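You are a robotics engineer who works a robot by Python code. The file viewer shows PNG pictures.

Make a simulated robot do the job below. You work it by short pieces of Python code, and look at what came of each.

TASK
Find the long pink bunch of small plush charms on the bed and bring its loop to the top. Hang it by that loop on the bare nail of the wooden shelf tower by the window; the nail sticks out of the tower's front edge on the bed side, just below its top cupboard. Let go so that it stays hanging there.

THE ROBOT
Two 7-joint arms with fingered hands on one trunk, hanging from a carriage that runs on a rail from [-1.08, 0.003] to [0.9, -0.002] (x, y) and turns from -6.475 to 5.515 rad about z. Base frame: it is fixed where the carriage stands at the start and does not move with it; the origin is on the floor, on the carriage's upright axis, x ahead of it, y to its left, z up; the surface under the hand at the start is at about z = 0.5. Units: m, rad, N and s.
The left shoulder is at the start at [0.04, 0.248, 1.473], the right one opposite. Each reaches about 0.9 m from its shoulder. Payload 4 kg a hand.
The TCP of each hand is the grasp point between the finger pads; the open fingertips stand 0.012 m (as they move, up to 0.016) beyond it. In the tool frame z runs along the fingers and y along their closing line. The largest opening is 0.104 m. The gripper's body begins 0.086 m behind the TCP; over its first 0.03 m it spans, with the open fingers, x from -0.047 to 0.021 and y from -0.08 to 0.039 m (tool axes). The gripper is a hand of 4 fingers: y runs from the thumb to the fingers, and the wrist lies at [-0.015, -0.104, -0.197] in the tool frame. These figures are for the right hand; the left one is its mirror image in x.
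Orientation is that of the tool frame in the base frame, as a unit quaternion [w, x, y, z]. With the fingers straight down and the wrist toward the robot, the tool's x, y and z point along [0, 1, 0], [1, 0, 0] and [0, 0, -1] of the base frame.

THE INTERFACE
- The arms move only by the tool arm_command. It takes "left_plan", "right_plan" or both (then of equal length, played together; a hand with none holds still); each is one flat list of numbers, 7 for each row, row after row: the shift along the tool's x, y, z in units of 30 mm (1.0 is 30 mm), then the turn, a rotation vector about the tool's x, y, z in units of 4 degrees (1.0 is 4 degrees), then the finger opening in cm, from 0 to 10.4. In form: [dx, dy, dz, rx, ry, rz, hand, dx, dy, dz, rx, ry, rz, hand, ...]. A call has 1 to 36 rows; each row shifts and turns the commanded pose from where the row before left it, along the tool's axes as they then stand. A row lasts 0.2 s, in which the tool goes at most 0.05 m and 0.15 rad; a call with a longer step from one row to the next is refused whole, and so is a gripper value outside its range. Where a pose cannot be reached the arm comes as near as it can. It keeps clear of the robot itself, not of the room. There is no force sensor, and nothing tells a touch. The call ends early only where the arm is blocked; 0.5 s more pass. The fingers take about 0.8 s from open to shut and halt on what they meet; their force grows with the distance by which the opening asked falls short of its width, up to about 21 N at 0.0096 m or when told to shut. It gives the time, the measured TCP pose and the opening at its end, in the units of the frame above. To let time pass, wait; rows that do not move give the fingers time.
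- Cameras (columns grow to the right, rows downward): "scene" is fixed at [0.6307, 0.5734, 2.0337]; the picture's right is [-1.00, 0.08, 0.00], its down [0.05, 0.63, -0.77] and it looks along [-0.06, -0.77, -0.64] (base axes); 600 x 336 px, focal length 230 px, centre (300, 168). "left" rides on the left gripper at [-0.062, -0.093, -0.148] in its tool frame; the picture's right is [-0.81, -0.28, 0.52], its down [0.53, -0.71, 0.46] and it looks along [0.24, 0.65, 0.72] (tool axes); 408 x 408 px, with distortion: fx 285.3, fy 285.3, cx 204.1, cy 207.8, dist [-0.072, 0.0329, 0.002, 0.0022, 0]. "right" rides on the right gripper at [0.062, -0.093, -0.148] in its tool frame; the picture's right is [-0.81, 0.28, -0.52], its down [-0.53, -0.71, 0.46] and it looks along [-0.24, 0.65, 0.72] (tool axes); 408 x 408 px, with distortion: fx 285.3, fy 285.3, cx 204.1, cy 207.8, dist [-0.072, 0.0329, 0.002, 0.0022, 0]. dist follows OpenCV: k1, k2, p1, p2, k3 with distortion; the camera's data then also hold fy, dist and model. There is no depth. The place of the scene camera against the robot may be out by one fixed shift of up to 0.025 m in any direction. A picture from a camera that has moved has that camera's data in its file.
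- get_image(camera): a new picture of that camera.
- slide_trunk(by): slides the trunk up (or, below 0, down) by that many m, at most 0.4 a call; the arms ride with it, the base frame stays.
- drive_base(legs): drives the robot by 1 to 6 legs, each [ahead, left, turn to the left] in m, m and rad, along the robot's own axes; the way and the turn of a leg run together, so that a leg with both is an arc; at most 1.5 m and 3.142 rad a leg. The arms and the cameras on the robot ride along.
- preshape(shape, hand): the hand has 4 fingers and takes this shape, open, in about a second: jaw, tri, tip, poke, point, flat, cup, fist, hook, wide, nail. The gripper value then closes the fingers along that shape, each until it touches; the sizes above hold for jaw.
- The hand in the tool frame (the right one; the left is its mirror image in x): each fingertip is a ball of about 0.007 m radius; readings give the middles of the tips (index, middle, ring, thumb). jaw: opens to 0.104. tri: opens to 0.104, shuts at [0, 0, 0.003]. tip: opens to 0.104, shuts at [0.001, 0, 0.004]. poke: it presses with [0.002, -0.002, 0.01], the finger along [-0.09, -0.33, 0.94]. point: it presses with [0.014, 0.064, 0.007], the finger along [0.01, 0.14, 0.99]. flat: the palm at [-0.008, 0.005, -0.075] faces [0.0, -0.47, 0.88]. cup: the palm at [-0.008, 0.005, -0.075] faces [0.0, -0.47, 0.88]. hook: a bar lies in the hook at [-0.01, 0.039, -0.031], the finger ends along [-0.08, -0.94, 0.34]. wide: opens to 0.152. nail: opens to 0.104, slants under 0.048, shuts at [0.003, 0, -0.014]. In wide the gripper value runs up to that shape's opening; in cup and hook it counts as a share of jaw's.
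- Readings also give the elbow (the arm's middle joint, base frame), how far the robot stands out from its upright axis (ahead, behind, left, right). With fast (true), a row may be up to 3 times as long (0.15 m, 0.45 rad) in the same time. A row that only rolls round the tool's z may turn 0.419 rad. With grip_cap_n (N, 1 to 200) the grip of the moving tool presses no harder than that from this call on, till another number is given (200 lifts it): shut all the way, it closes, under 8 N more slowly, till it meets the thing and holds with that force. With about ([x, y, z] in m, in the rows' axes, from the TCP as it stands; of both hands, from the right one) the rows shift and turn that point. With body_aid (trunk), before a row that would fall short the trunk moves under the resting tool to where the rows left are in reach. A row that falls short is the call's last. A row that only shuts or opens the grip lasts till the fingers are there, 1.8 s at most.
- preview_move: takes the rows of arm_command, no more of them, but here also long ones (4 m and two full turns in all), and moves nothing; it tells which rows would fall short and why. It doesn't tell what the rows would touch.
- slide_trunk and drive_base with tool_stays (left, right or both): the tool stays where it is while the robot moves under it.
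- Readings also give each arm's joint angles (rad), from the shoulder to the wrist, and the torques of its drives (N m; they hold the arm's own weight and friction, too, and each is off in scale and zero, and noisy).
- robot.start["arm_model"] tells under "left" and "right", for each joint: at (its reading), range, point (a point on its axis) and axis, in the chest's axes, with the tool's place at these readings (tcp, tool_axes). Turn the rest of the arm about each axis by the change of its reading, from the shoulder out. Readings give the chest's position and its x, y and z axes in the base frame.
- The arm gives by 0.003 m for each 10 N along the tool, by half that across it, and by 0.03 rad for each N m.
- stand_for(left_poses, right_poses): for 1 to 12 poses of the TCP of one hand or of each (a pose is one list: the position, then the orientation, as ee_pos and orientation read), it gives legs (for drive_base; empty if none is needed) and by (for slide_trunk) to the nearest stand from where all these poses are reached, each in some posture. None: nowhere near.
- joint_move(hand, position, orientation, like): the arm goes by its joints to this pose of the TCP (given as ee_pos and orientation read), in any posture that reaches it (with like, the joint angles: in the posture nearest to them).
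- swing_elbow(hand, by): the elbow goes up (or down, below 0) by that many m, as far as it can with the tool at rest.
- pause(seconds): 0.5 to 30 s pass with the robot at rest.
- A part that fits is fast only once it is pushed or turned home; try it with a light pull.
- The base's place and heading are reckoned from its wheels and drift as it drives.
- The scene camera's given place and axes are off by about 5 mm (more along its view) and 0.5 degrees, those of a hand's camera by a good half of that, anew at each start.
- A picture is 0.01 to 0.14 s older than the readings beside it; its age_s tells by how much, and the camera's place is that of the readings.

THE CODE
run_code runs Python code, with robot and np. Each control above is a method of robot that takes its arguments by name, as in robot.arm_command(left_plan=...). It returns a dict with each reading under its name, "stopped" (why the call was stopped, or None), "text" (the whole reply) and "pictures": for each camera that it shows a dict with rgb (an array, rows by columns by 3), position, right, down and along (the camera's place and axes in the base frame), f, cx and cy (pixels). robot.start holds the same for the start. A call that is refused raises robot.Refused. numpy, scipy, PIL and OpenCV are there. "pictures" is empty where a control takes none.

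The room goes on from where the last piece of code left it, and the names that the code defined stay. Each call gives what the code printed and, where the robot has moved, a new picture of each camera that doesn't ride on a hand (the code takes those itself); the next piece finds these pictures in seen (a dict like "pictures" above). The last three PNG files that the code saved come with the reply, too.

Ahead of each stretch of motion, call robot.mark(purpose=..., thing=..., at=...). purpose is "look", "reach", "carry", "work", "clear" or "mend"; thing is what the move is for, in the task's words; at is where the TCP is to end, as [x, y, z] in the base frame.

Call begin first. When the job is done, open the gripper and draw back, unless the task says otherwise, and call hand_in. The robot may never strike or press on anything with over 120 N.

Request:
begin()

```text
The code runs in /workdir/runs/start0.
time: 0.0
left_ee_pos: [0.4595, -0.015, 1.807]
left_orientation: [0.0, 0.706, 0.708, -0.001]
left_width: 0.1036
left_shape: jaw
left_fingertips: [[-0.0057, 0.0581, 0.0024], [0.0107, 0.0591, 0.0038], [0.0282, 0.0599, 0.0006], [-0.0001, -0.0582, 0.0014]]
left_joint angles: [2.464, -0.12, -1.108, 0.571, 1.337, -2.011, 0.698]
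left_joint torques: [12.52, 5.58, 3.08, -0.97, -0.48, 0.47, 0.12]
left_elbow: [0.2296, 0.1819, 1.7279]
right_ee_pos: [0.2595, -0.3802, 1.7839]
right_orientation: [0.001, 0.707, 0.707, 0.0]
right_width: 0.1037
right_shape: jaw
right_fingertips: [[0.0066, 0.0577, 0.003], [-0.0112, 0.0598, 0.0035], [-0.0286, 0.0593, 0.0004], [0.0, -0.0588, 0.0015]]
right_joint angles: [0.405, 2.281, 0.632, 1.485, -0.878, 1.871, -2.801]
right_joint torques: [1.03, 9.1, 3.19, -3.79, -0.13, -0.6, 0.06]
right_elbow: [-0.024, -0.4811, 1.6916]
trunk travel left (down, up): [-0.595, 0.168]
robot x, y, heading: [-0.0052, 0.0015, 0.0]
stands out: [0.536, 0.104, 0.311, 0.561]
chest position: [0.0002, -0.0004, 1.4727]
chest axes: [[1.0, 0.0, 0.0], [0.0, 1.0, 0.0], [0.0, 0.0, 1.0]]
at 0 s; pictures: scene
```

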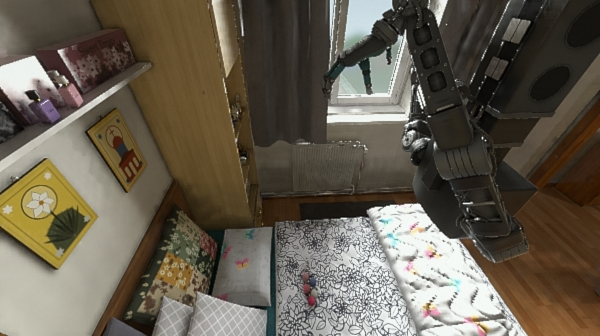

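```python
import numpy as np, cv2
from PIL import Image
print(robot.start.keys())
for k,v in robot.start.items():
    if k not in ('pictures','text'): print(k,v)
def save(p,name,scale=2,crop=None):
    im=p['rgb']
    if crop: im=im[crop[1]:crop[3],crop[0]:crop[2]]
    im=cv2.resize(im,None,fx=scale,fy=scale,interpolation=cv2.INTER_CUBIC)
    Image.fromarray(im).save(name)
r=robot.get_image(camera='scene'); print(r.keys()); S=r['pictures']['scene']
print({k:v for k,v in S.items() if k!='rgb'})
save(S,'s.png',3)
L=robot.get_image(camera='left')['pictures']['left']
R=robot.get_image(camera='right')['pictures']['right']
print({k:v for k,v in L.items() if k!='rgb'})
print({k:v for k,v in R.items() if k!='rgb'})
save(L,'l.png',2);save(R,'r.png',2)
```

```text
dict_keys(['stopped', 'text', 'time', 'left_ee_pos', 'left_orientation', 'left_width', 'left_shape', 'left_fingertips', 'left_joint angles', 'left_joint torques', 'left_elbow', 'right_ee_pos', 'right_orientation', 'right_width', 'right_shape', 'right_fingertips', 'right_joint angles', 'right_joint torques', 'right_elbow', 'trunk travel left (down, up)', 'robot x, y, heading', 'stands out', 'chest position', 'chest axes', 'pictures', 'arm_model'])
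stopped None
time 0.0
left_ee_pos [0.4595, -0.015, 1.807]
left_orientation [0.0, 0.706, 0.708, -0.001]
left_width 0.1036
left_shape jaw
left_fingertips [[-0.0057, 0.0581, 0.0024], [0.0107, 0.0591, 0.0038], [0.0282, 0.0599, 0.0006], [-0.0001, -0.0582, 0.0014]]
left_joint angles [2.464, -0.12, -1.108, 0.571, 1.337, -2.011, 0.698]
left_joint torques [12.52, 5.58, 3.08, -0.97, -0.48, 0.47, 0.12]
left_elbow [0.2296, 0.1819, 1.7279]
right_ee_pos [0.2595, -0.3802, 1.7839]
right_orientation [0.001, 0.707, 0.707, 0.0]
right_width 0.1037
right_shape jaw
right_fingertips [[0.0066, 0.0577, 0.003], [-0.0112, 0.0598, 0.0035], [-0.0286, 0.0593, 0.0004], [0.0, -0.0588, 0.0015]]
right_joint angles [0.405, 2.281, 0.632, 1.485, -0.878, 1.871, -2.801]
right_joint torques [1.03, 9.1, 3.19, -3.79, -0.13, -0.6, 0.06]
right_elbow [-0.024, -0.4811, 1.6916]
trunk travel left (down, up) [-0.595, 0.168]
robot x, y, heading [-0.0052, 0.0015, 0.0]
stands out [0.536, 0.104, 0.311, 0.561]
chest position [0.0002, -0.0004, 1.4727]
chest axes [[1.0, 0.0, 0.0], [0.0, 1.0, 0.0], [0.0, 0.0, 1.0]]
arm_model {'left': {'at': [2.46493, -0.12008, -1.10776, 0.57002, 1.33692, -2.0101, 0.69778], 'range': [[-1.15192, 2.96706], [-0.40143, 2.56563], [-2.56563, 2.56563], [0.03491, 2.51327], [-2.86234, 2.86234], [-2.00713, 2.00713], [-3.00197, 3.00197]], 'point': [[0.04, 0.1765, 0.0], [0.04, 0.2483, 0.0], [0.1005, 0.2366, 0.0754], [0.229, 0.1821, 0.2572], [0.2837, 0.1379, 0.3502], [0.3552, -0.0008, 0.5313], [0.3883, -0.0008, 0.4873]], 'axis': [[0.0, -1.0, 0.0], [-0.7797, 0.0, 0.6262], [-0.6217, 0.1197, -0.774], [0.6641, -0.4434, -0.602], [-0.2993, 0.5801, -0.7575], [-0.5125, -0.7674, -0.3852], [-0.6011, 0.0003, 0.7992]], 'slides': [False, False, False, False, False, False, False], 'tcp': [0.4595, -0.016, 0.3339], 'tool_axes':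 [[-0.0012, 1.0, -0.0013], [1.0, 0.0012, -0.0009], [-0.0009, -0.0013, -1.0]]}, 'right': {'at': [0.40527, 2.28167, 0.63181, 1.48475, -0.87755, 1.87099, -2.8016], 'range': [[-1.15192, 2.96706], [-0.40143, 2.56563], [-2.56563, 2.56563], [0.03491, 2.51327], [-2.86234, 2.86234], [-2.00713, 2.00713], [-3.00197, 3.00197]], 'point': [[0.04, -0.1765, 0.0], [0.04, -0.2483, 0.0], [0.015, -0.322, 0.0584], [-0.0261, -0.4823, 0.217], [0.0254, -0.4707, 0.321], [0.1547, -0.3945, 0.5071], [0.1878, -0.3945, 0.4632]], 'axis': [[0.0, -1.0, 0.0], [-0.919, 0.0, -0.3942], [-0.2572, -0.7578, 0.5996], [-0.7839, 0.5265, 0.3291], [0.5409, 0.3188, 0.7783], [-0.2664, 0.9427, -0.201], [0.6021, -0.0001, -0.7984]], 'slides': [False, False, False, False, False, False, False], 'tcp': [0.2592, -0.3795, 0.3099], 'tool_axes': [[-0.0002, 1.0, -0.0003], [1.0, 0.0002, 0.0004], [0.0004, -0.0003, -1.0]]}}
dict_keys(['stopped', 'text', 'taken', 'pictures'])
{'position': array([0.6307, 0.5734, 2.0337]), 'right': array([-0.9968,  0.0794,  0.    ]), 'down': array([ 0.0506,  0.6349, -0.771 ]), 'along': array([-0.0612, -0.7685, -0.6369]), 'f': 229.8, 'cx': 300.0, 'cy': 168.0, 'age_s': 0.064}
{'position': array([ 0.3663, -0.0785,  1.9556]), 'right': array([-0.2745, -0.8118, -0.5154]), 'down': array([-0.7146,  0.5309, -0.4555]), 'along': array([ 0.6434,  0.2433, -0.7259]), 'f': 285.3, 'cx': 204.1, 'cy': 207.8, 'fy': 285.3, 'dist': array([-0.072 ,  0.0329,  0.002 ,  0.0022,  0.    ]), 'model': 'radial', 'age_s': 0.04}
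{'position': array([ 0.1673, -0.3178,  1.9317]), 'right': array([ 0.2753, -0.8094,  0.5188]), 'down': array([-0.7133, -0.5338, -0.4542]), 'along': array([ 0.6446, -0.245 , -0.7242]), 'f': 285.3, 'cx': 204.1, 'cy': 207.8, 'fy': 285.3, 'dist': array([-0.072 ,  0.0329,  0.002 ,  0.0022,  0.    ]), 'model': 'radial', 'age_s': 0.022}
at 0 s; pictures: s.png, l.png, r.png
```

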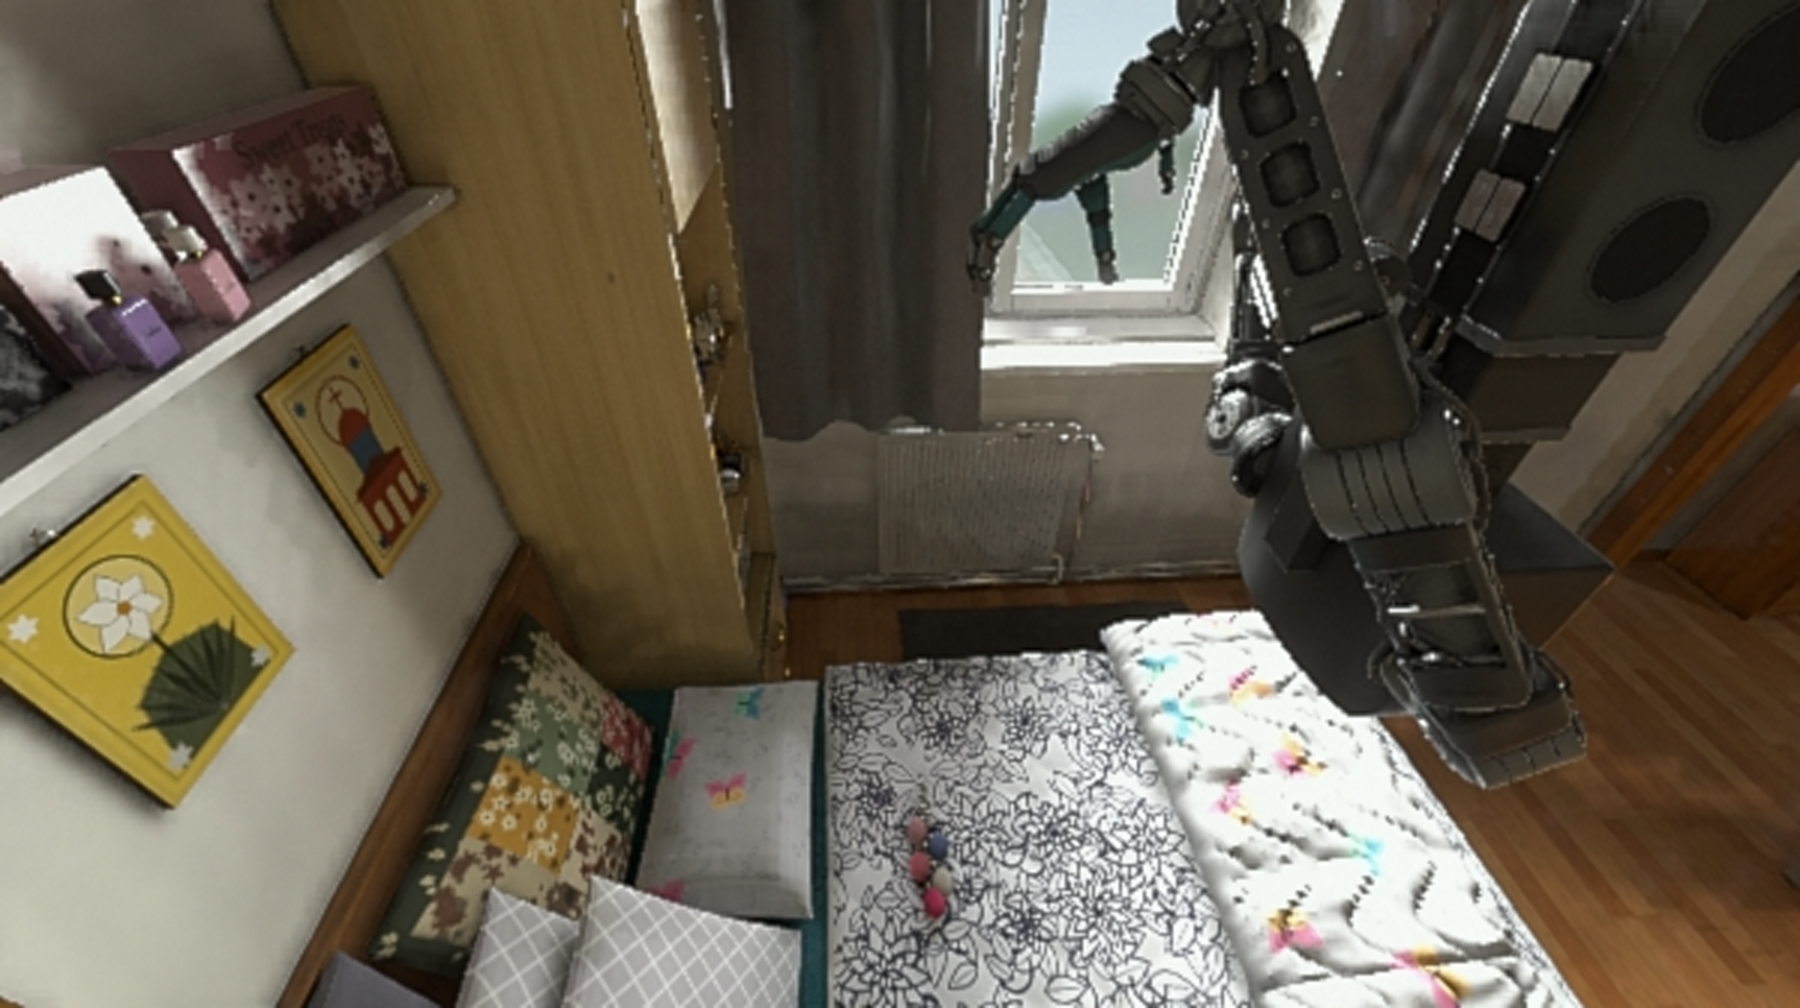

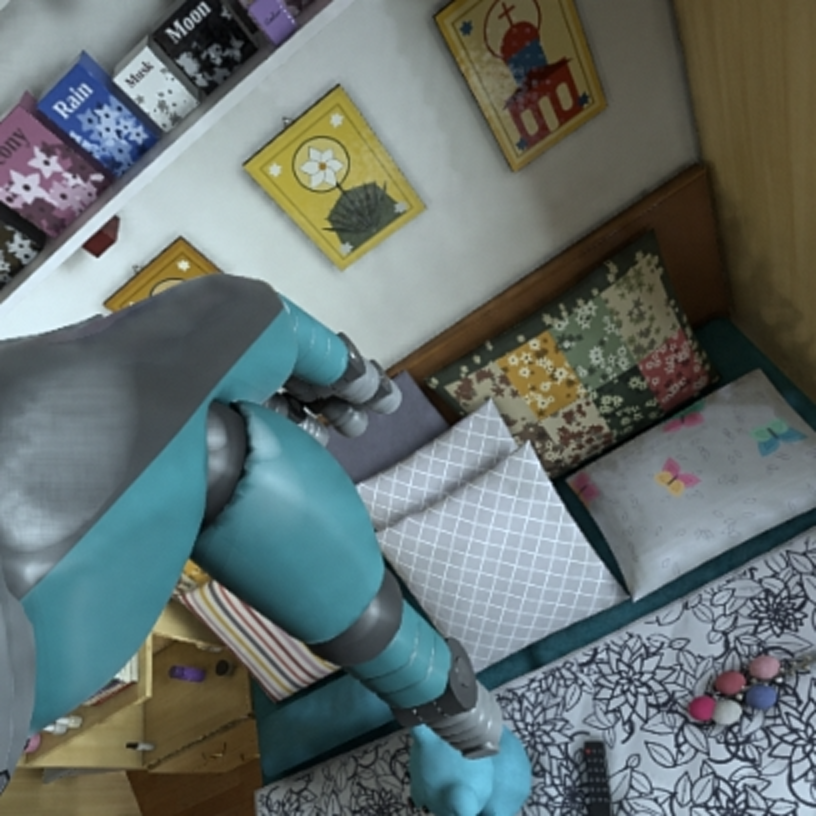

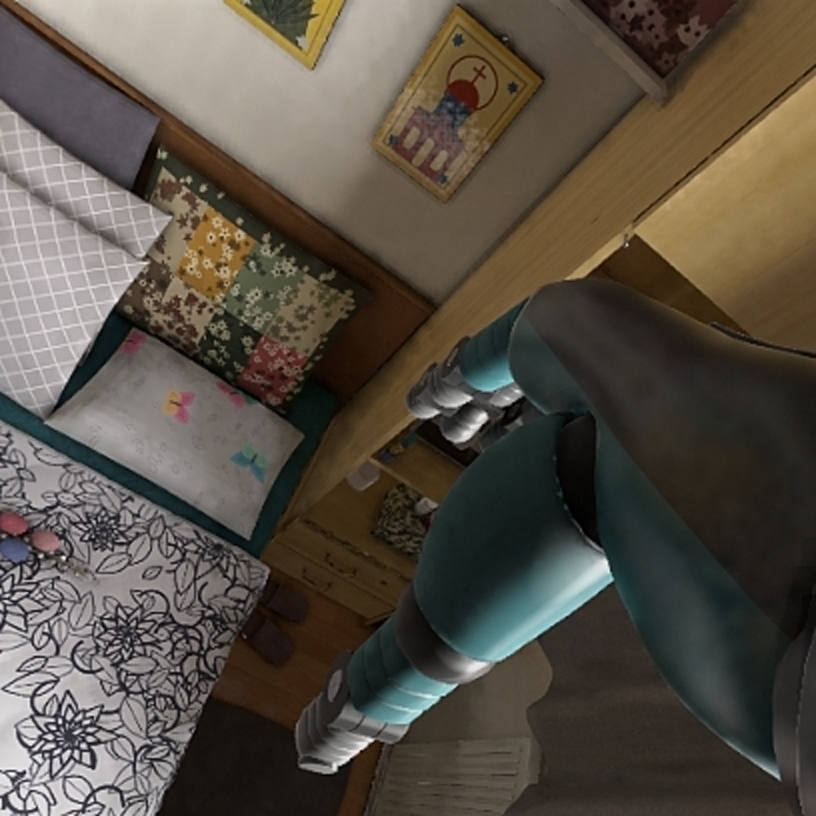

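```python
def ray(p,u,v):
    if 'dist' in p:
        K=np.array([[p['f'],0,p['cx']],[0,p['fy'],p['cy']],[0,0,1]])
        x,y=cv2.undistortPoints(np.array([[[u,v]]],float),K,np.array(p['dist']))[0,0]
    else:
        x,y=(u-p['cx'])/p['f'],(v-p['cy'])/p['f']
    d=np.array(p['right'])*x+np.array(p['down'])*y+np.array(p['along'])
    return np.array(p['position']),d/np.linalg.norm(d)
def proj(p,X):
    d=np.array(X,float)-p['position']
    c=np.array([d@p['right'],d@p['down'],d@p['along']])
    if 'dist' in p:
        K=np.array([[p['f'],0,p['cx']],[0,p['fy'],p['cy']],[0,0,1]])
        return cv2.projectPoints(c[None],np.zeros(3),np.zeros(3),K,np.array(p['dist']))[0][0,0]
    return np.array([p['cx']+p['f']*c[0]/c[2],p['cy']+p['f']*c[1]/c[2]])
def tri(obs):
    A=np.zeros((3,3));b=np.zeros(3);rs=[]
    for p,u,v in obs:
        o,d=ray(p,u,v);M=np.eye(3)-np.outer(d,d);A+=M;b+=M@o;rs.append((o,M))
    X=np.linalg.solve(A,b)
    return X,[round(float(np.linalg.norm(M@(X-o))),4) for o,M in rs]
def onz(p,u,v,z):
    o,d=ray(p,u,v);return o+d*(z-o[2])/d[2]
def crop(p,c,h,scale,grid=10,gain=1.0):
    im=p['rgb'];x0,y0=int(c[0]-h),int(c[1]-h)
    pad=cv2.copyMakeBorder(im,300,300,300,300,cv2.BORDER_CONSTANT)
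    s=pad[y0+300:y0+300+2*h,x0+300:x0+300+2*h]
    s=np.clip(s.astype(float)*gain,0,255).astype(np.uint8)
    s=cv2.resize(s,None,fx=scale,fy=scale,interpolation=cv2.INTER_CUBIC).copy()
    for u in range((x0//grid+1)*grid,x0+2*h,grid):
        X=int((u-x0+.5)*scale);cv2.line(s,(X,0),(X,8),(255,255,0),1);cv2.putText(s,str(u),(X-12,20),0,0.38,(255,255,0),1)
    for v in range((y0//grid+1)*grid,y0+2*h,grid):
        Y=int((v-y0+.5)*scale);cv2.line(s,(0,Y),(8,Y),(255,255,0),1);cv2.putText(s,str(v),(10,Y+4),0,0.38,(255,255,0),1)
    return s
def sv(name,*ims): Image.fromarray(np.hstack(ims)).save(name)
sv('a.png',crop(S,(308,278),36,8),crop(L,(372,342),36,8),crop(R,(30,275),36,8))
sv('b.png',crop(S,(222,40),40,8),crop(R,(312,118),40,8))
```

```text
at 0 s; pictures: a.png, b.png
```

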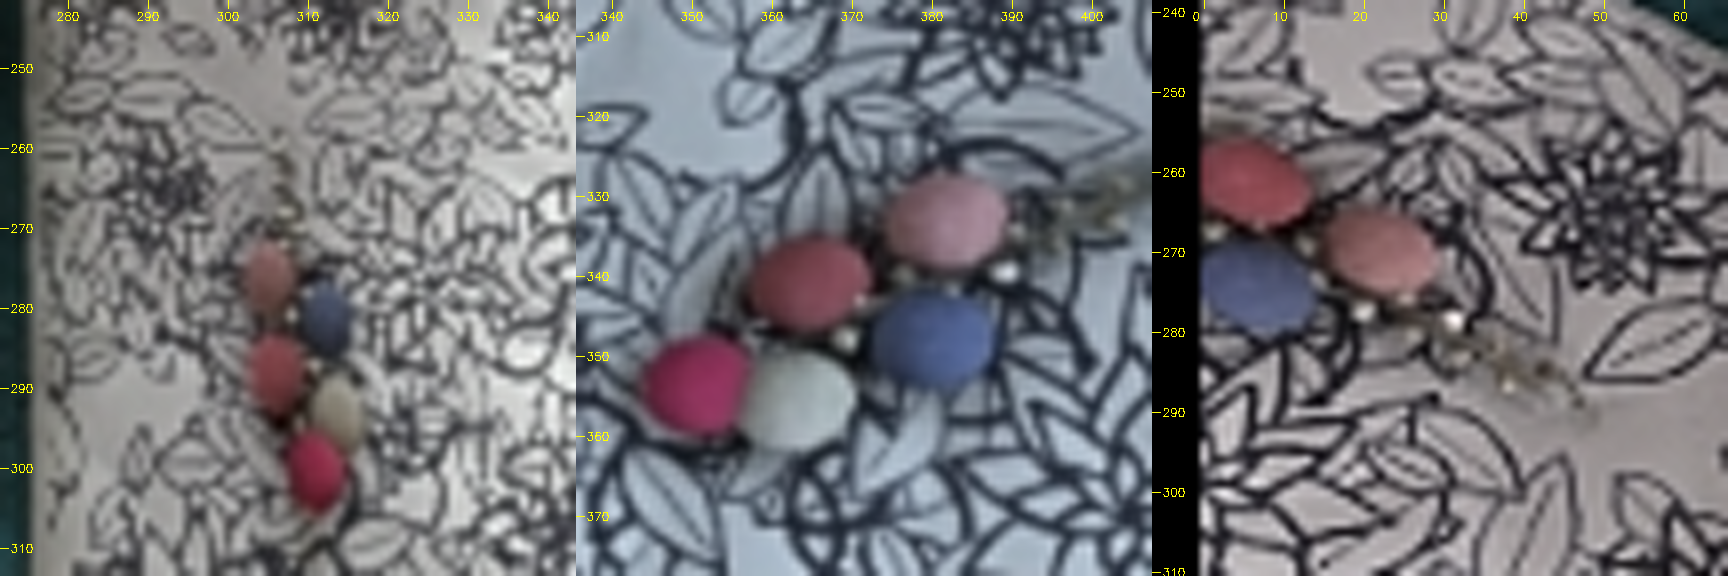

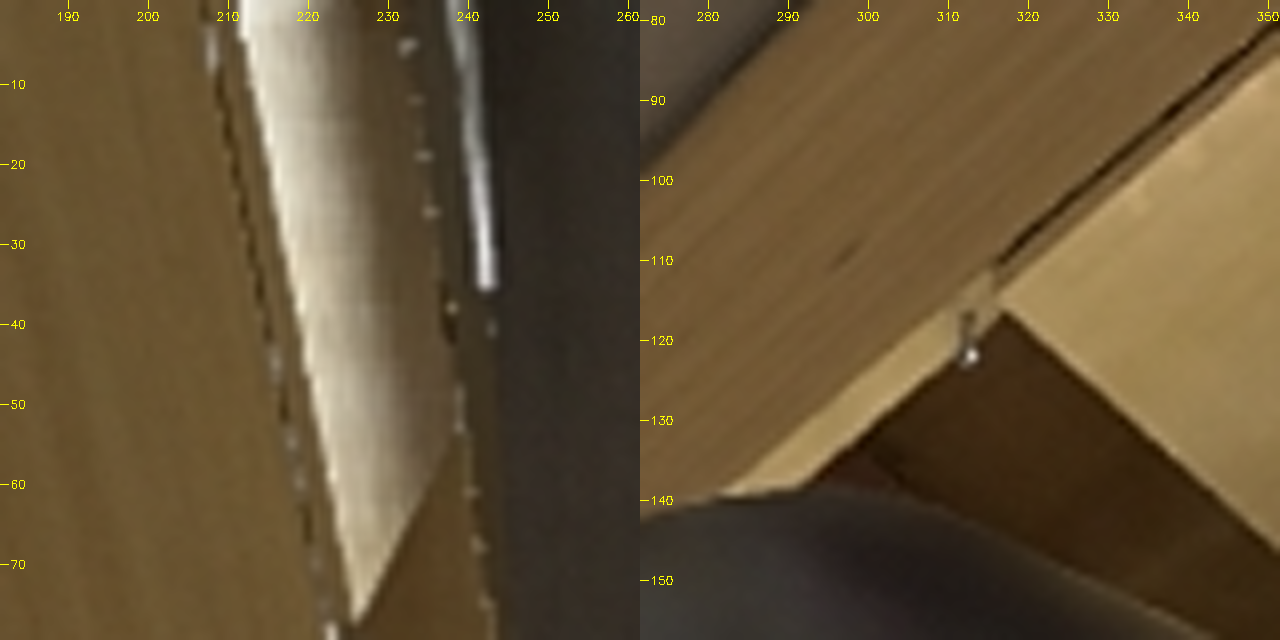

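```python
np.set_printoptions(precision=4,suppress=True)
print('pink',tri([(S,305,276),(L,381.7,333),(R,22,270)]))
print('blue',tri([(S,312,281),(L,380.2,348),(R,7,274.5)]))
print('red',tri([(S,306,288),(L,364.7,340.7),(R,6,261.5)]))
print('white',tri([(S,313.5,293),(L,363,355.5)]))
print('mag',tri([(S,311,301),(L,351,353.5)]))
print('chain',tri([(S,307,268),(R,38,286.5)]))
print('chain end',tri([(S,306,258),(R,48,290)]))
print('door corner',tri([(S,226,77.5),(R,317,116)]))
o,d=ray(R,312.5,117)
for t in np.arange(0.6,1.1,0.05): print(o+d*t,proj(S,o+d*t))
sv('b.png',crop(S,(226,85),30,14))
sv('a.png',crop(R,(312,118),16,24))
```

```text
pink (array([ 0.534 , -0.1201,  0.5442]), [0.0096, 0.0035, 0.0062])
blue (array([ 0.491 , -0.0839,  0.545 ]), [0.0114, 0.005, 0.0064])
red (array([ 0.5348, -0.0467,  0.5412]), [0.0095, 0.0039, 0.0058])
white (array([ 0.4935, -0.0126,  0.5468]), [0.0079, 0.0079])
mag (array([0.5154, 0.0263, 0.536 ]), [0.0057, 0.0057])
chain (array([ 0.5171, -0.2078,  0.4796]), [0.0029, 0.0029])
chain end (array([ 0.5164, -0.2563,  0.5223]), [0.0068, 0.0068])
door corner (array([ 0.9033, -0.6117,  1.657 ]), [0.0016, 0.0016])
[ 0.6934 -0.5236  1.7296] [266.7159  65.9104]
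[ 0.7372 -0.5408  1.7128] [257.5624  68.9061]
[ 0.7811 -0.558   1.6959] [248.7702  71.7836]
[ 0.8249 -0.5751  1.6791] [240.3184  74.5496]
[ 0.8688 -0.5923  1.6622] [232.1876  77.2107]
[ 0.9126 -0.6094  1.6454] [224.3598  79.7725]
[ 0.9565 -0.6266  1.6286] [216.8184  82.2406]
[ 1.0003 -0.6437  1.6117] [209.548   84.6201]
[ 1.0441 -0.6609  1.5949] [202.5341  86.9155]
[ 1.088 -0.678  1.578] [195.7636  89.1314]
[ 1.1318 -0.6952  1.5612] [189.2239  91.2717]
at 0 s; pictures: b.png, a.png
```

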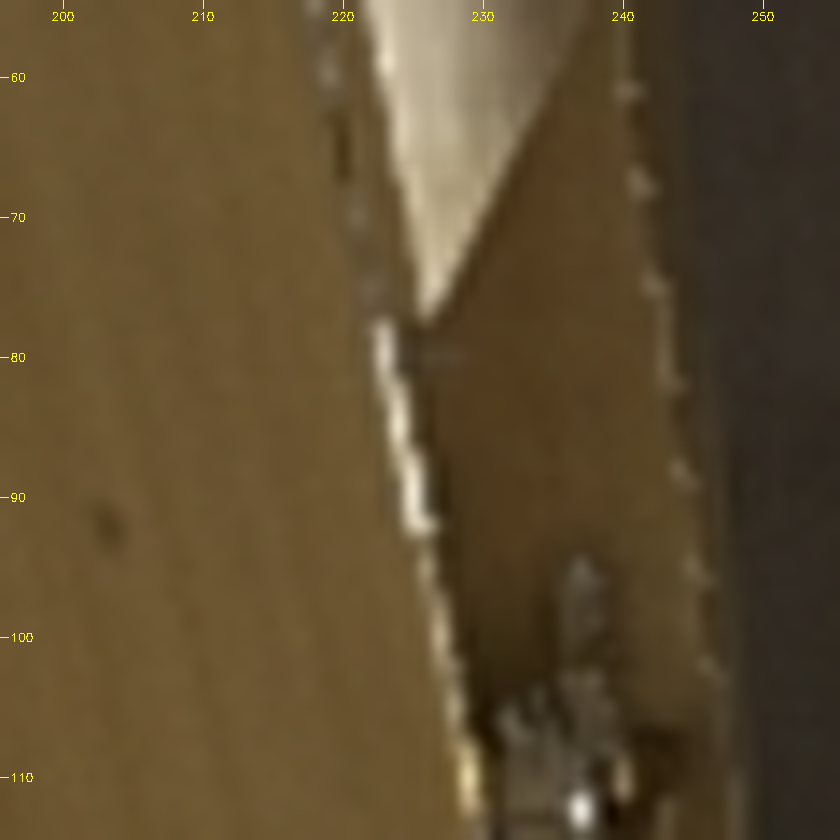

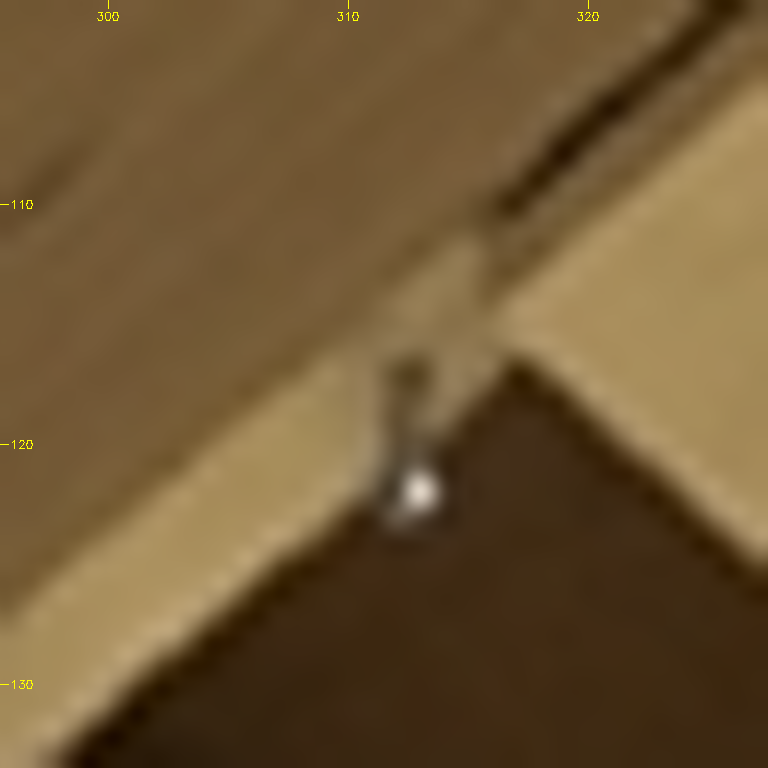

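```python
def avg(cam,n=6):
    ps=[robot.get_image(camera=cam)['pictures'][cam] for _ in range(n)]
    p=dict(ps[-1]);p['rgb']=np.mean([q['rgb'] for q in ps],0).round().astype(np.uint8);return p
R0=avg('right');S0=avg('scene');L0=avg('left')
sv('a.png',crop(R0,(42,287),20,20,gain=1.4),crop(S0,(306,262),20,20,gain=1.4))
print(robot.start['text'])
import inspect
print([m for m in dir(robot) if not m.startswith('_')])
```

```text
time: 0.0
left_ee_pos: [0.4595, -0.015, 1.807]
left_orientation: [0.0, 0.706, 0.708, -0.001]
left_width: 0.1036
left_shape: jaw
left_fingertips: [[-0.0057, 0.0581, 0.0024], [0.0107, 0.0591, 0.0038], [0.0282, 0.0599, 0.0006], [-0.0001, -0.0582, 0.0014]]
left_joint angles: [2.464, -0.12, -1.108, 0.571, 1.337, -2.011, 0.698]
left_joint torques: [12.52, 5.58, 3.08, -0.97, -0.48, 0.47, 0.12]
left_elbow: [0.2296, 0.1819, 1.7279]
right_ee_pos: [0.2595, -0.3802, 1.7839]
right_orientation: [0.001, 0.707, 0.707, 0.0]
right_width: 0.1037
right_shape: jaw
right_fingertips: [[0.0066, 0.0577, 0.003], [-0.0112, 0.0598, 0.0035], [-0.0286, 0.0593, 0.0004], [0.0, -0.0588, 0.0015]]
right_joint angles: [0.405, 2.281, 0.632, 1.485, -0.878, 1.871, -2.801]
right_joint torques: [1.03, 9.1, 3.19, -3.79, -0.13, -0.6, 0.06]
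right_elbow: [-0.024, -0.4811, 1.6916]
trunk travel left (down, up): [-0.595, 0.168]
robot x, y, heading: [-0.0052, 0.0015, 0.0]
stands out: [0.536, 0.104, 0.311, 0.561]
chest position: [0.0002, -0.0004, 1.4727]
chest axes: [[1.0, 0.0, 0.0], [0.0, 1.0, 0.0], [0.0, 0.0, 1.0]]
['Refused', 'start']
at 0 s; pictures: a.png
```

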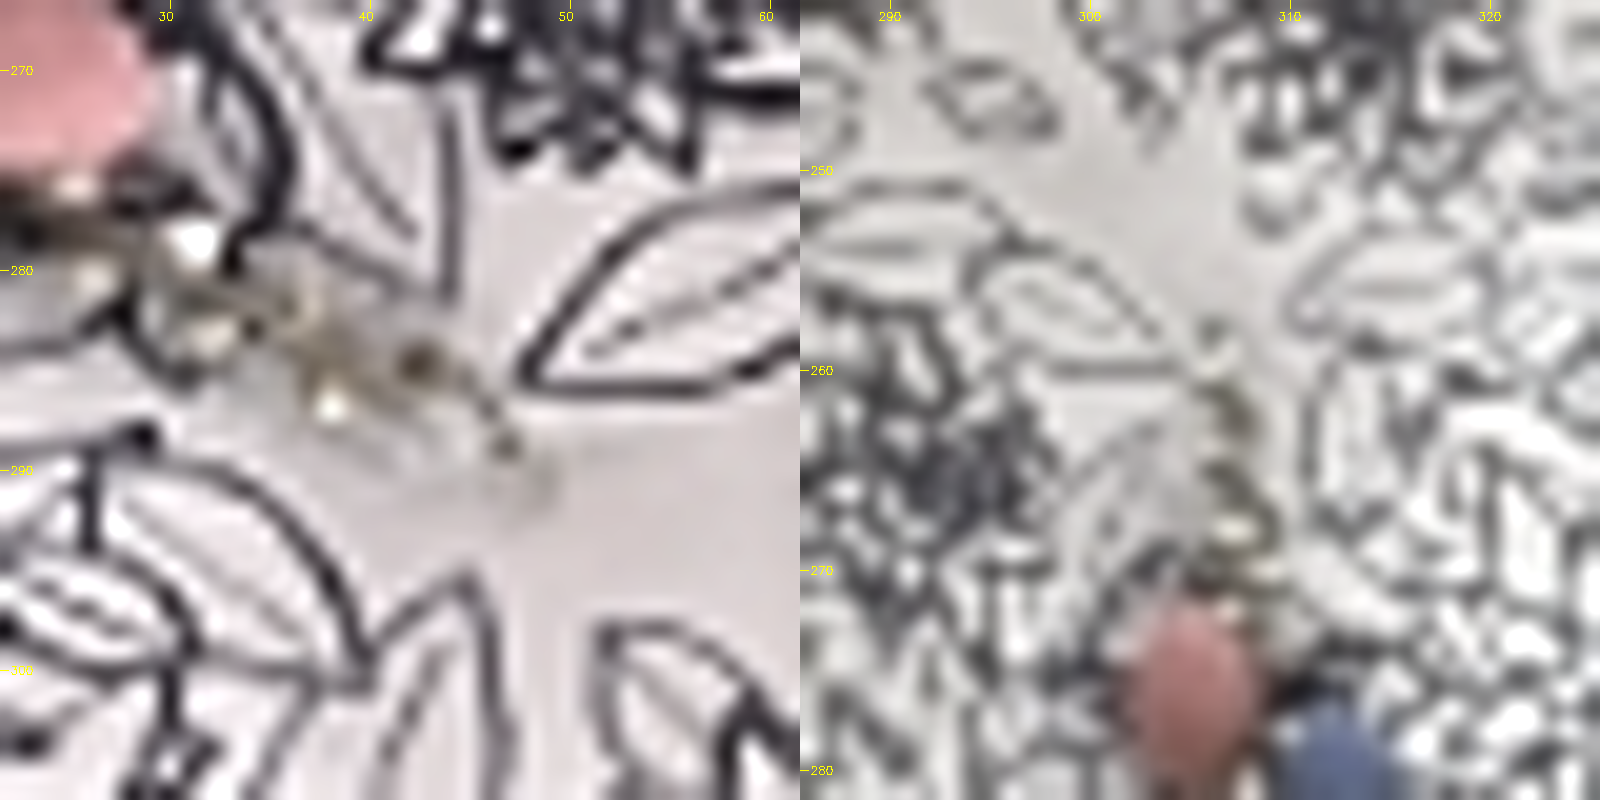

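```python
from scipy.spatial.transform import Rotation as Ro, Slerp
from scipy.optimize import least_squares
AM=robot.start['arm_model']
def q2R(q): return Ro.from_quat([q[1],q[2],q[3],q[0]]).as_matrix()
def R2q(M):
    x,y,z,w=Ro.from_matrix(M).as_quat();return [float(w),float(x),float(y),float(z)]
def fk(h,q):
    m=AM[h];Rm=np.eye(3);t=np.zeros(3);pts=[]
    for i in range(7):
        p=np.array(m['point'][i]);a=np.array(m['axis'][i]);a=a/np.linalg.norm(a)
        pts.append(Rm@p+t)
        Ri=Ro.from_rotvec(a*(q[i]-m['at'][i])).as_matrix()
        t=Rm@(p-Ri@p)+t;Rm=Rm@Ri
    return Rm@np.array(m['tcp'])+t,Rm@np.array(m['tool_axes']).T,pts
def Rz(a): return Ro.from_rotvec([0,0,a]).as_matrix()
def ik(h,P,M,chest,head,q0,w=0.01):
    Pl=Rz(-head)@(np.array(P)-chest);Ml=Rz(-head)@M
    lo,hi=np.array(AM[h]['range']).T
    mid=(lo+hi)/2
    def f(q):
        p,Rm,_=fk(h,q)
        return np.r_[(p-Pl)*10,Ro.from_matrix(Rm@Ml.T).as_rotvec()*2,w*(q-q0),0.03*((q-mid)/((hi-lo)/2))**5]
    s=least_squares(f,np.clip(q0,lo+1e-3,hi-1e-3),bounds=(lo,hi))
    e=f(s.x);return s.x,np.linalg.norm(e[:6])
def iks(h,P,M,chest,head,n=14):
    lo,hi=np.array(AM[h]['range']).T;out=[];rng=np.random.default_rng(0)
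    for k in range(n):
        q,e=ik(h,P,M,chest,head,rng.uniform(lo,hi),0.001)
        if e<0.01 and not any(np.abs(q-o).max()<0.4 for o in out): out.append(q)
    return out
def frame(z,x):
    z=np.array(z,float);z/=np.linalg.norm(z);x=np.array(x,float);x-=z*(x@z);x/=np.linalg.norm(x)
    return np.c_[x,np.cross(z,x),z]
Mh=frame([1,0,0],[0,0,1]); Mg=frame([0,0,-1],[0,-1,0]); Md=frame([0,0,-1],[0,1,0])
for nm,P,M,c,hd in [('hang',[0.88,-0.61,1.61],Mh,[0.3,0,1.47],0),('hang',[0.88,-0.61,1.61],Mh,[0.4,0,1.47],-0.6),
   ('g',[0.516,-0.23,0.51],Mg,[0.3,0,1.1],0),('g',[0.516,-0.23,0.51],Mg,[0.6,0,1.1],-1.0),('g',[0.516,-0.23,0.51],Mg,[0.8,0,1.1],-1.57),('d',[0.516,-0.23,0.51],Md,[0.0,0,1.0],0)]:
    print(nm,c,hd)
    for q in iks('right',P,M,np.array(c),hd): print('  ',q.round(2),'elbow',(Rz(hd)@fk('right',q)[2][3]+c).round(2))
```

```text
hang [0.3, 0, 1.47] 0
   [-0.32  1.51  0.7   1.89 -2.81  1.   -0.46] elbow [ 0.36 -0.57  1.46]
   [ 0.76  0.45  0.47  1.89 -0.01 -1.18  1.54] elbow [ 0.56 -0.4   1.28]
   [ 0.12  2.33 -0.32  1.89  0.32 -0.73 -2.64] elbow [ 0.34 -0.49  1.69]
   [ 1.29 -0.18  0.96  1.89  2.86  1.06 -2.43] elbow [ 0.66 -0.21  1.4 ]
   [ 1.92  1.61 -1.57  1.89  0.34 -0.98  2.74] elbow [ 0.36 -0.57  1.48]
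   [ 2.47 -0.23  2.1   1.89  2.85  0.7   2.49] elbow [ 0.55 -0.2   1.71]
hang [0.4, 0, 1.47] -0.6
   [ 1.96  0.9  -1.75  1.69 -2.79  0.84 -0.14] elbow [ 0.33 -0.54  1.55]
   [-0.82  2.35  0.91  1.69 -2.78  0.75  0.18] elbow [ 0.33 -0.51  1.62]
   [ 0.96  0.25 -0.18  1.69  0.06 -1.06  1.84] elbow [ 0.48 -0.45  1.31]
g [0.3, 0, 1.1] 0
   [ 0.7   0.84 -1.68  1.74 -1.77  1.33  0.93] elbow [ 0.49 -0.47  0.92]
   [ 0.69  0.84 -1.66  1.74  1.37 -1.34 -2.21] elbow [ 0.49 -0.47  0.91]
g [0.6, 0, 1.1] -1.0
   [ 0.81  0.56 -2.07  1.89 -2.16  1.59  0.68] elbow [ 0.4  -0.42  0.89]
   [-0.64 -0.16 -0.3   1.89 -0.75 -1.79  2.39] elbow [0.37 0.01 0.83]
   [ 0.82  0.55 -2.09  1.89  0.99 -1.58 -2.46] elbow [ 0.4  -0.42  0.89]
g [0.8, 0, 1.1] -1.57
   [-0.6  -0.04 -0.16  1.93  2.37  1.47 -1.33] elbow [0.57 0.12 0.82]
   [-0.58  0.05 -0.22  1.93 -0.71 -1.53  1.88] elbow [0.54 0.11 0.81]
   [ 0.92  0.75 -2.16  1.93 -2.51  1.6   0.1 ] elbow [ 0.35 -0.23  0.93]
   [ 1.07  0.66 -2.35  1.93  0.74 -1.51 -2.93] elbow [ 0.37 -0.27  0.95]
d [0.0, 0, 1.0] 0
   [ 1.02  0.92 -1.72  1.78 -2.8   0.86 -1.71] elbow [ 0.23 -0.49  0.88]
   [ 0.06  0.45 -0.37  1.78  0.15 -1.07  0.49] elbow [ 0.09 -0.38  0.7 ]
   [ 0.5   0.86 -1.06  1.78  0.3  -0.96  1.06] elbow [ 0.16 -0.48  0.8 ]
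at 0 s; pictures: none, as the robot has not moved
```

```python
lo,hi=np.array(AM['right']['range']).T
def marg(q): return float(np.minimum(q-lo,hi-q).min())
def path(qs,P0,M0,P1,M1,c0,c1,hd,n=12,back=True):
    sl=Slerp([0,1],Ro.from_matrix([M0,M1]));q=qs.copy();out=[]
    for t in np.linspace(0,1,n):
        q,e=ik('right',(1-t)*np.array(P0)+t*np.array(P1),sl(t).as_matrix(),(1-t)*np.array(c0)+t*np.array(c1),hd,q,0.02)
        out.append((q,e))
    return out
for x,hd in [(0.3,-0.4),(0.4,-0.6),(0.5,-0.8),(0.55,-1.1),(0.6,-1.4)]:
    print('stand',x,hd)
    for q in iks('right',[0.516,-0.23,0.51],Mg,np.array([x,0,1.22]),hd,10):
        o=path(q,[0.516,-0.23,0.51],Mg,[0.88,-0.61,1.61],Mh,[x,0,1.22],[x,0,1.5],hd)
        print('  ',q.round(2),'->',o[-1][0].round(2),'err',round(max(e for _,e in o),3),'marg',round(min(marg(a) for a,_ in o),2),(Rz(hd)@fk('right',o[-1][0])[2][3]+[x,0,1.5]).round(2))
```

```text
stand 0.3 -0.4
   [ 0.67  0.17 -1.75  0.87 -1.83  1.37  0.47] -> [ 2.08  0.91 -2.01  1.57 -2.86  0.83  0.04] err 0.002 marg 0.0 [ 0.33 -0.54  1.6 ]
   [ 0.68  0.16 -1.79  0.87  1.34 -1.36 -2.67] -> [ 2.28  0.81 -2.32  1.57  0.3  -0.79 -2.9 ] err 0.001 marg 0.07 [ 0.33 -0.52  1.64]
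stand 0.4 -0.6
   [ 0.63  0.23 -1.84  1.1  -1.97  1.39  0.54] -> [ 2.06  0.89 -1.94  1.72 -2.86  0.82  0.03] err 0.008 marg 0.0 [ 0.33 -0.54  1.6 ]
   [ 0.65  0.22 -1.88  1.1   1.21 -1.37 -2.59] -> [ 2.32  0.78 -2.3   1.72  0.27 -0.77 -2.84] err 0.001 marg 0.12 [ 0.33 -0.51  1.65]
stand 0.5 -0.8
   [ 0.59  0.3  -1.92  1.28 -2.11  1.41  0.55] -> [ 1.89  0.9  -1.7   1.83 -2.86  0.78 -0.09] err 0.002 marg 0.01 [ 0.33 -0.52  1.57]
   [ 0.62  0.29 -1.96  1.28  1.06 -1.39 -2.58] -> [ 2.35  0.76 -2.28  1.83  0.21 -0.7  -2.77] err 0.001 marg 0.15 [ 0.34 -0.48  1.66]
stand 0.55 -1.1
   [ 0.62  0.22 -2.01  1.25 -2.21  1.47  0.39] -> [ 1.73  0.6  -1.52  1.67 -2.83  0.64 -0.21] err 0.002 marg 0.04 [ 0.33 -0.47  1.55]
   [-0.29 -0.15 -0.42  1.25 -0.63 -1.61  2.64] -> [ 0.97  0.09 -0.45  1.67  0.3  -0.92  1.82] err 0.0 marg 0.23 [ 0.46 -0.41  1.34]
   [ 0.66  0.2  -2.07  1.25  0.99 -1.43 -2.72] -> [ 2.25  0.46 -2.19  1.67  0.1  -0.55 -2.57] err 0.0 marg 0.23 [ 0.35 -0.42  1.68]
stand 0.6 -1.4
   [-0.28 -0.16 -0.47  1.22  2.38  1.53 -0.69] -> [ 0.82 -0.4  -0.5   1.55  2.86  0.79 -1.24] err 0.692 marg 0.0 [ 0.54 -0.29  1.32]
   [-0.25 -0.1  -0.55  1.22 -0.68 -1.57  2.5 ] -> [ 1.13  0.01 -0.71  1.49  0.49 -0.74  1.87] err 0.0 marg 0.3 [ 0.43 -0.38  1.38]
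   [ 0.65  0.15 -2.08  1.22 -2.31  1.5   0.22] -> [ 1.61  0.29 -1.36  1.48 -2.69  0.49 -0.48] err 0.001 marg 0.11 [ 0.35 -0.41  1.52]
   [ 0.72  0.11 -2.19  1.22  0.94 -1.44 -2.88] -> [ 2.16  0.21 -2.07  1.48 -0.08 -0.38 -2.4 ] err 0.001 marg 0.12 [ 0.37 -0.36  1.67]
at 0 s; pictures: none, as the robot has not moved
```

```python
print('shelf corner',tri([(S,151,65),(R,331,48)]))
print('pic corner',tri([(S,127,191),(R,222,100),(L,257,85)]))
print('pic2 corner',tri([(S,97,217),(R,156,34),(L,213,104)]))
print('leaf',tri([(S,305.5,260),(R,47.8,286)]))
print('flower',tri([(S,292,264),(R,51.5,266),(L,388,305)]))
print('flower LR',tri([(R,51.5,266),(L,388,305)]))
print('pink LR',tri([(L,381.7,333),(R,22,270)]))
print(robot.stand_for(right_poses=[[0.516,-0.23,0.51]+R2q(Mg),[0.88,-0.61,1.61]+R2q(Mh)]))
```

```text
shelf corner (array([ 1.2237, -0.591 ,  1.729 ]), [0.0024, 0.0024])
pic corner (array([ 1.4798, -0.35  ,  1.1859]), [0.0178, 0.0987, 0.0963])
pic2 corner (array([ 1.3682, -0.0525,  1.3196]), [0.0016, 0.0028, 0.0043])
leaf (array([ 0.5258, -0.2438,  0.5239]), [0.0017, 0.0017])
flower (array([ 0.6133, -0.2081,  0.538 ]), [0.0113, 0.0092, 0.005])
flower LR (array([ 0.6184, -0.2053,  0.497 ]), [0.0022, 0.0022])
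pink LR (array([ 0.5296, -0.1182,  0.5439]), [0.0014, 0.0014])
{'stopped': None, 'text': 'legs: [[0.45, -0.0011, 0.0]]\nby: -0.3', 'legs': [[0.45, -0.0011, 0.0]], 'by': -0.3, 'pictures': {}}
at 0 s; pictures: scene
```

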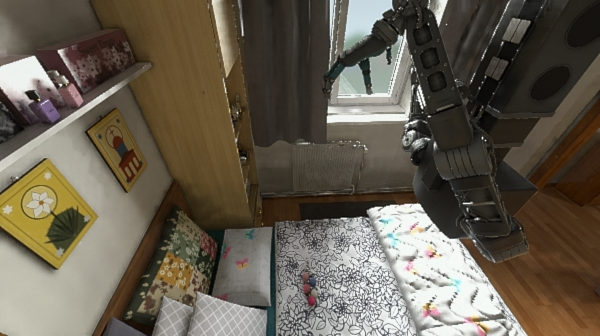

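```python
robot.mark(purpose='reach',thing='long pink bunch of plush charms',at=[0.516,-0.235,0.63])
r=robot.drive_base(legs=[[0.525,0,0],[0,0,-0.9]])
print(r['text'])
L1=avg('left',3);R1=avg('right',3)
save(L1,'l.png',2);save(R1,'r.png',2)
```

```text
time: 5.2
left_ee_pos: [0.8004, -0.3683, 1.8072]
left_orientation: [-0.001, 0.943, 0.334, 0.0]
left_width: 0.1036
left_shape: jaw
left_fingertips: [[-0.0057, 0.0581, 0.0024], [0.0107, 0.0591, 0.0038], [0.0282, 0.0599, 0.0006], [-0.0001, -0.0582, 0.0014]]
left_joint angles: [2.466, -0.12, -1.108, 0.569, 1.337, -2.011, 0.696]
left_joint torques: [11.93, 6.85, 3.27, -1.05, -0.45, 0.49, 0.18]
left_elbow: [0.8101, -0.065, 1.7318]
right_ee_pos: [0.3922, -0.4412, 1.7823]
right_orientation: [0.001, 0.943, 0.332, 0.0]
right_width: 0.1038
right_shape: jaw
right_fingertips: [[0.0066, 0.0577, 0.003], [-0.0112, 0.0598, 0.0035], [-0.0286, 0.0593, 0.0004], [0.0, -0.0588, 0.0015]]
right_joint angles: [0.405, 2.281, 0.632, 1.485, -0.878, 1.871, -2.801]
right_joint torques: [0.54, 9.27, 3.06, -3.85, -0.2, -0.55, 0.01]
right_elbow: [0.1297, -0.2821, 1.6898]
trunk travel left (down, up): [-0.595, 0.168]
robot x, y, heading: [0.5305, -0.0013, -0.893]
stands out: [0.536, 0.104, 0.311, 0.561]
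chest position: [0.525, -0.0007, 1.4731]
chest axes: [[0.627, -0.7791, -0.0001], [0.7791, 0.627, -0.0001], [0.0001, 0.0, 1.0]]
at 5 s; pictures: scene, l.png, r.png
```

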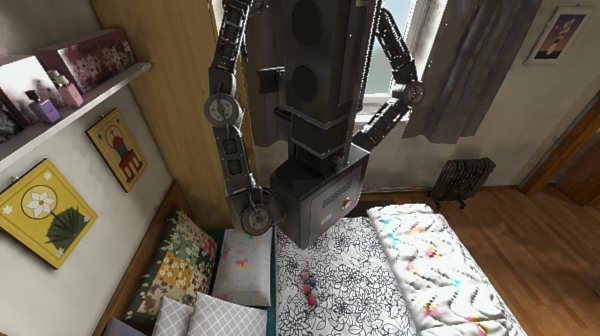

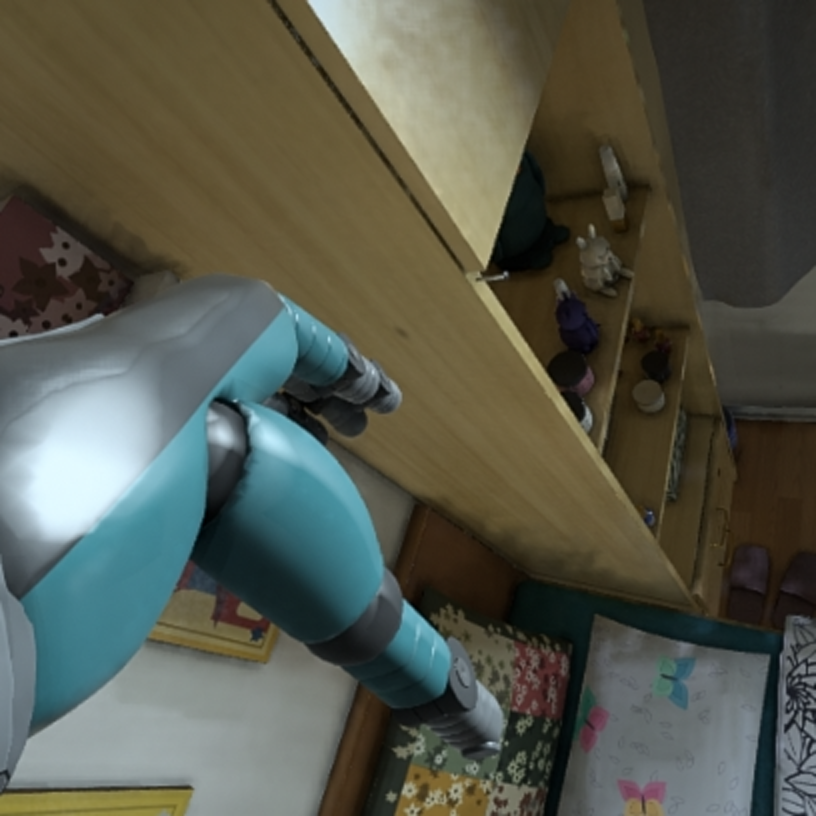

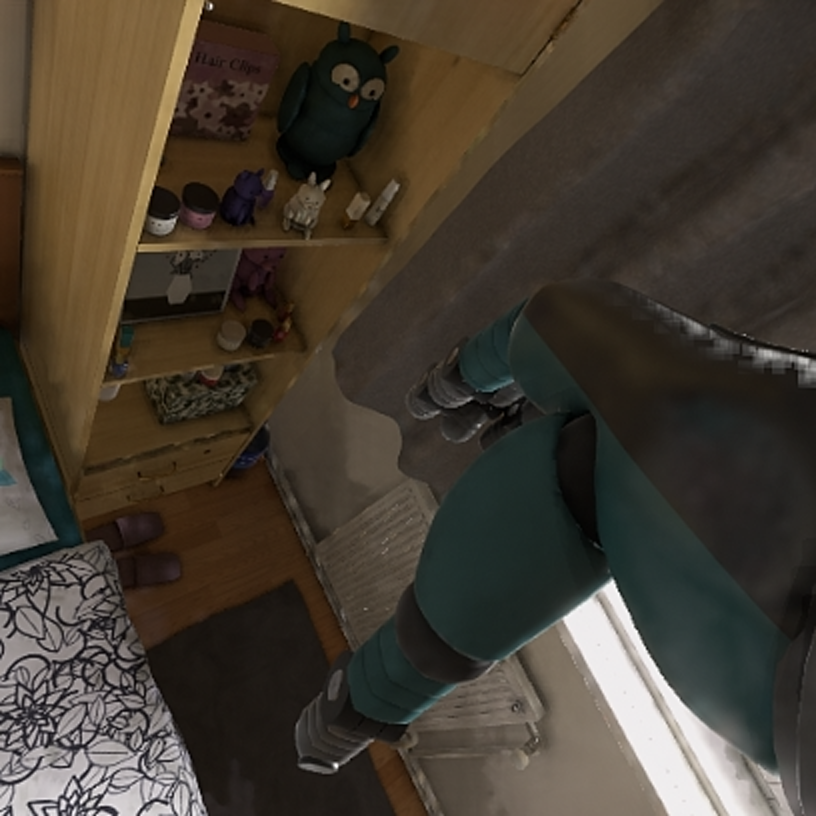

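```python
sv('a.png',crop(L1,(246,138),18,20,gain=1.5),crop(R1,(102,8),18,20,gain=1.5))
```

```text
at 5 s; pictures: a.png
```

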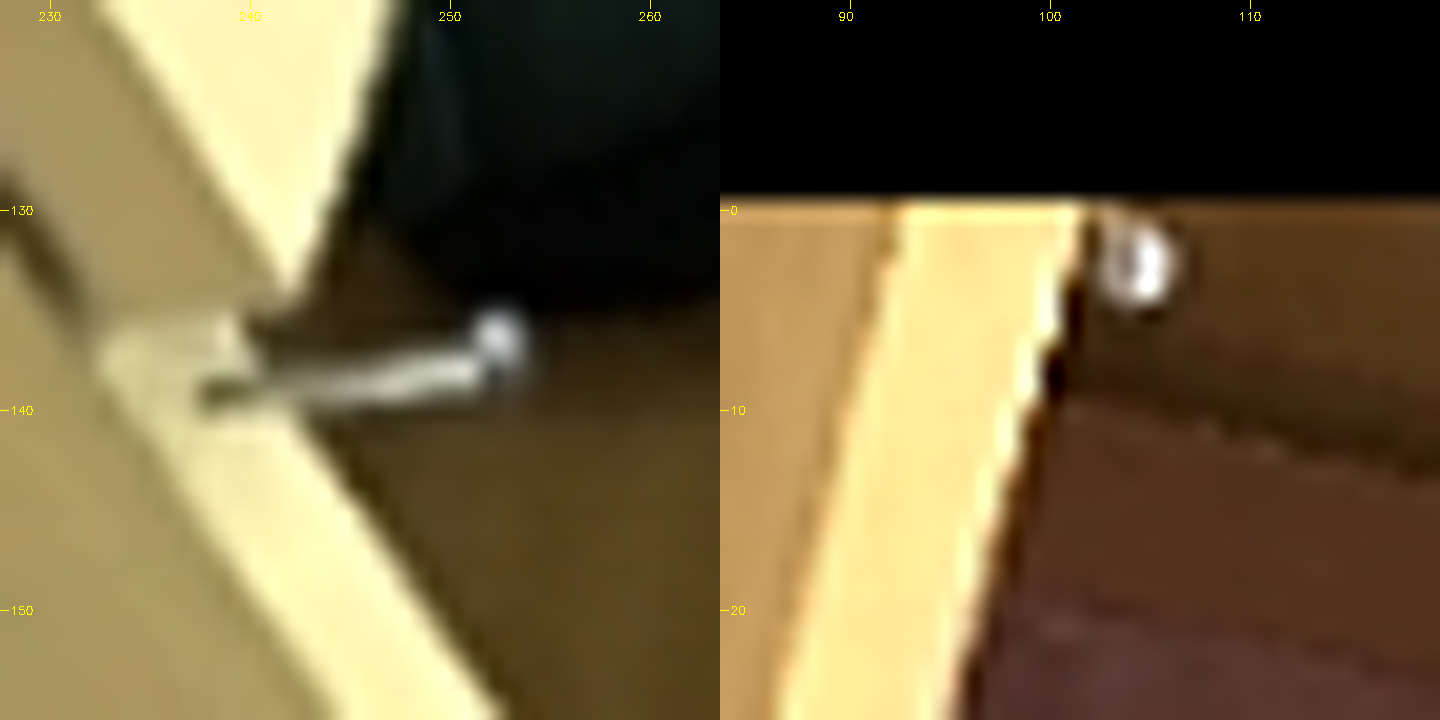

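```python
print('head',tri([(L1,252.3,137.5),(R1,104.3,2.7),(R0,312.7,122.3)]),tri([(L1,252.3,137.5),(R1,104.3,2.7)]))
print('foot',tri([(L1,238,139.3),(R0,312.5,117)]))
print('door corner',tri([(L1,242,134.7),(R0,317,116)]))
print('knot',tri([(L1,200.5,166),(R0,297,109.5)]))
HD=-0.893
Plook=np.array([0.516,-0.232,0.63])
for zc in (1.25,1.2,1.15):
  for P in (Plook,[0.516,-0.23,0.51]):
    q,e=ik('right',P,Mg,np.array([0.525,0,zc]),HD,np.array([0.62,0.29,-1.96,1.28,1.06,-1.39,-2.58]),0.02)
    print(zc,q.round(2),round(e,4),(Rz(HD)@fk('right',q)[2][3]+[0.525,0,zc]).round(2))
```

```text
head (array([ 0.9047, -0.6166,  1.6394]), [0.0006, 0.0025, 0.002]) (array([ 0.9011, -0.6124,  1.6436]), [0.0003, 0.0003])
foot (array([ 0.9305, -0.6167,  1.6387]), [0.0003, 0.0003])
door corner (array([ 0.9161, -0.6156,  1.6527]), [0.0018, 0.0018])
knot (array([ 1.0418, -0.6075,  1.5827]), [0.0013, 0.0013])
1.25 [ 0.78  0.42 -2.01  1.67  1.08 -1.54 -2.47] 0.0002 [ 0.4  -0.42  1.02]
1.25 [ 0.58  0.22 -2.    1.13  1.02 -1.34 -2.68] 0.0004 [ 0.43 -0.34  0.97]
1.2 [ 0.87  0.47 -2.02  1.85  1.14 -1.6  -2.39] 0.0002 [ 0.4  -0.44  1.  ]
1.2 [ 0.66  0.32 -2.    1.39  1.03 -1.44 -2.58] 0.0002 [ 0.41 -0.38  0.94]
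1.15 [ 0.98  0.5  -2.04  2.    1.22 -1.64 -2.32] 0.0002 [ 0.41 -0.46  0.97]
1.15 [ 0.74  0.39 -2.01  1.6   1.06 -1.52 -2.49] 0.0002 [ 0.41 -0.4   0.91]
at 5 s; pictures: none, as the robot has not moved
```

```python
robot.mark(purpose='reach',thing='loop of the pink bunch of plush charms',at=Plook.tolist())
r=robot.slide_trunk(by=-0.26)
r=robot.joint_move(hand='right',position=Plook.tolist(),orientation=R2q(Mg),like=[0.85,0.46,-2.02,1.8,1.12,-1.58,-2.41])
print(r['text'])
R2=avg('right',4);L2=avg('left',2)
save(R2,'r.png',3);save(L2,'l.png',2)
```

```text
Traceback (most recent call last):
  File "code11", line 4, in <module>
    r=robot.joint_move(hand='right',position=Plook.tolist(),orientation=R2q(Mg),like=[0.85,0.46,-2.02,1.8,1.12,-1.58,-2.41])
Refused: it found no way there; nothing moved
at 9 s; pictures: scene
```

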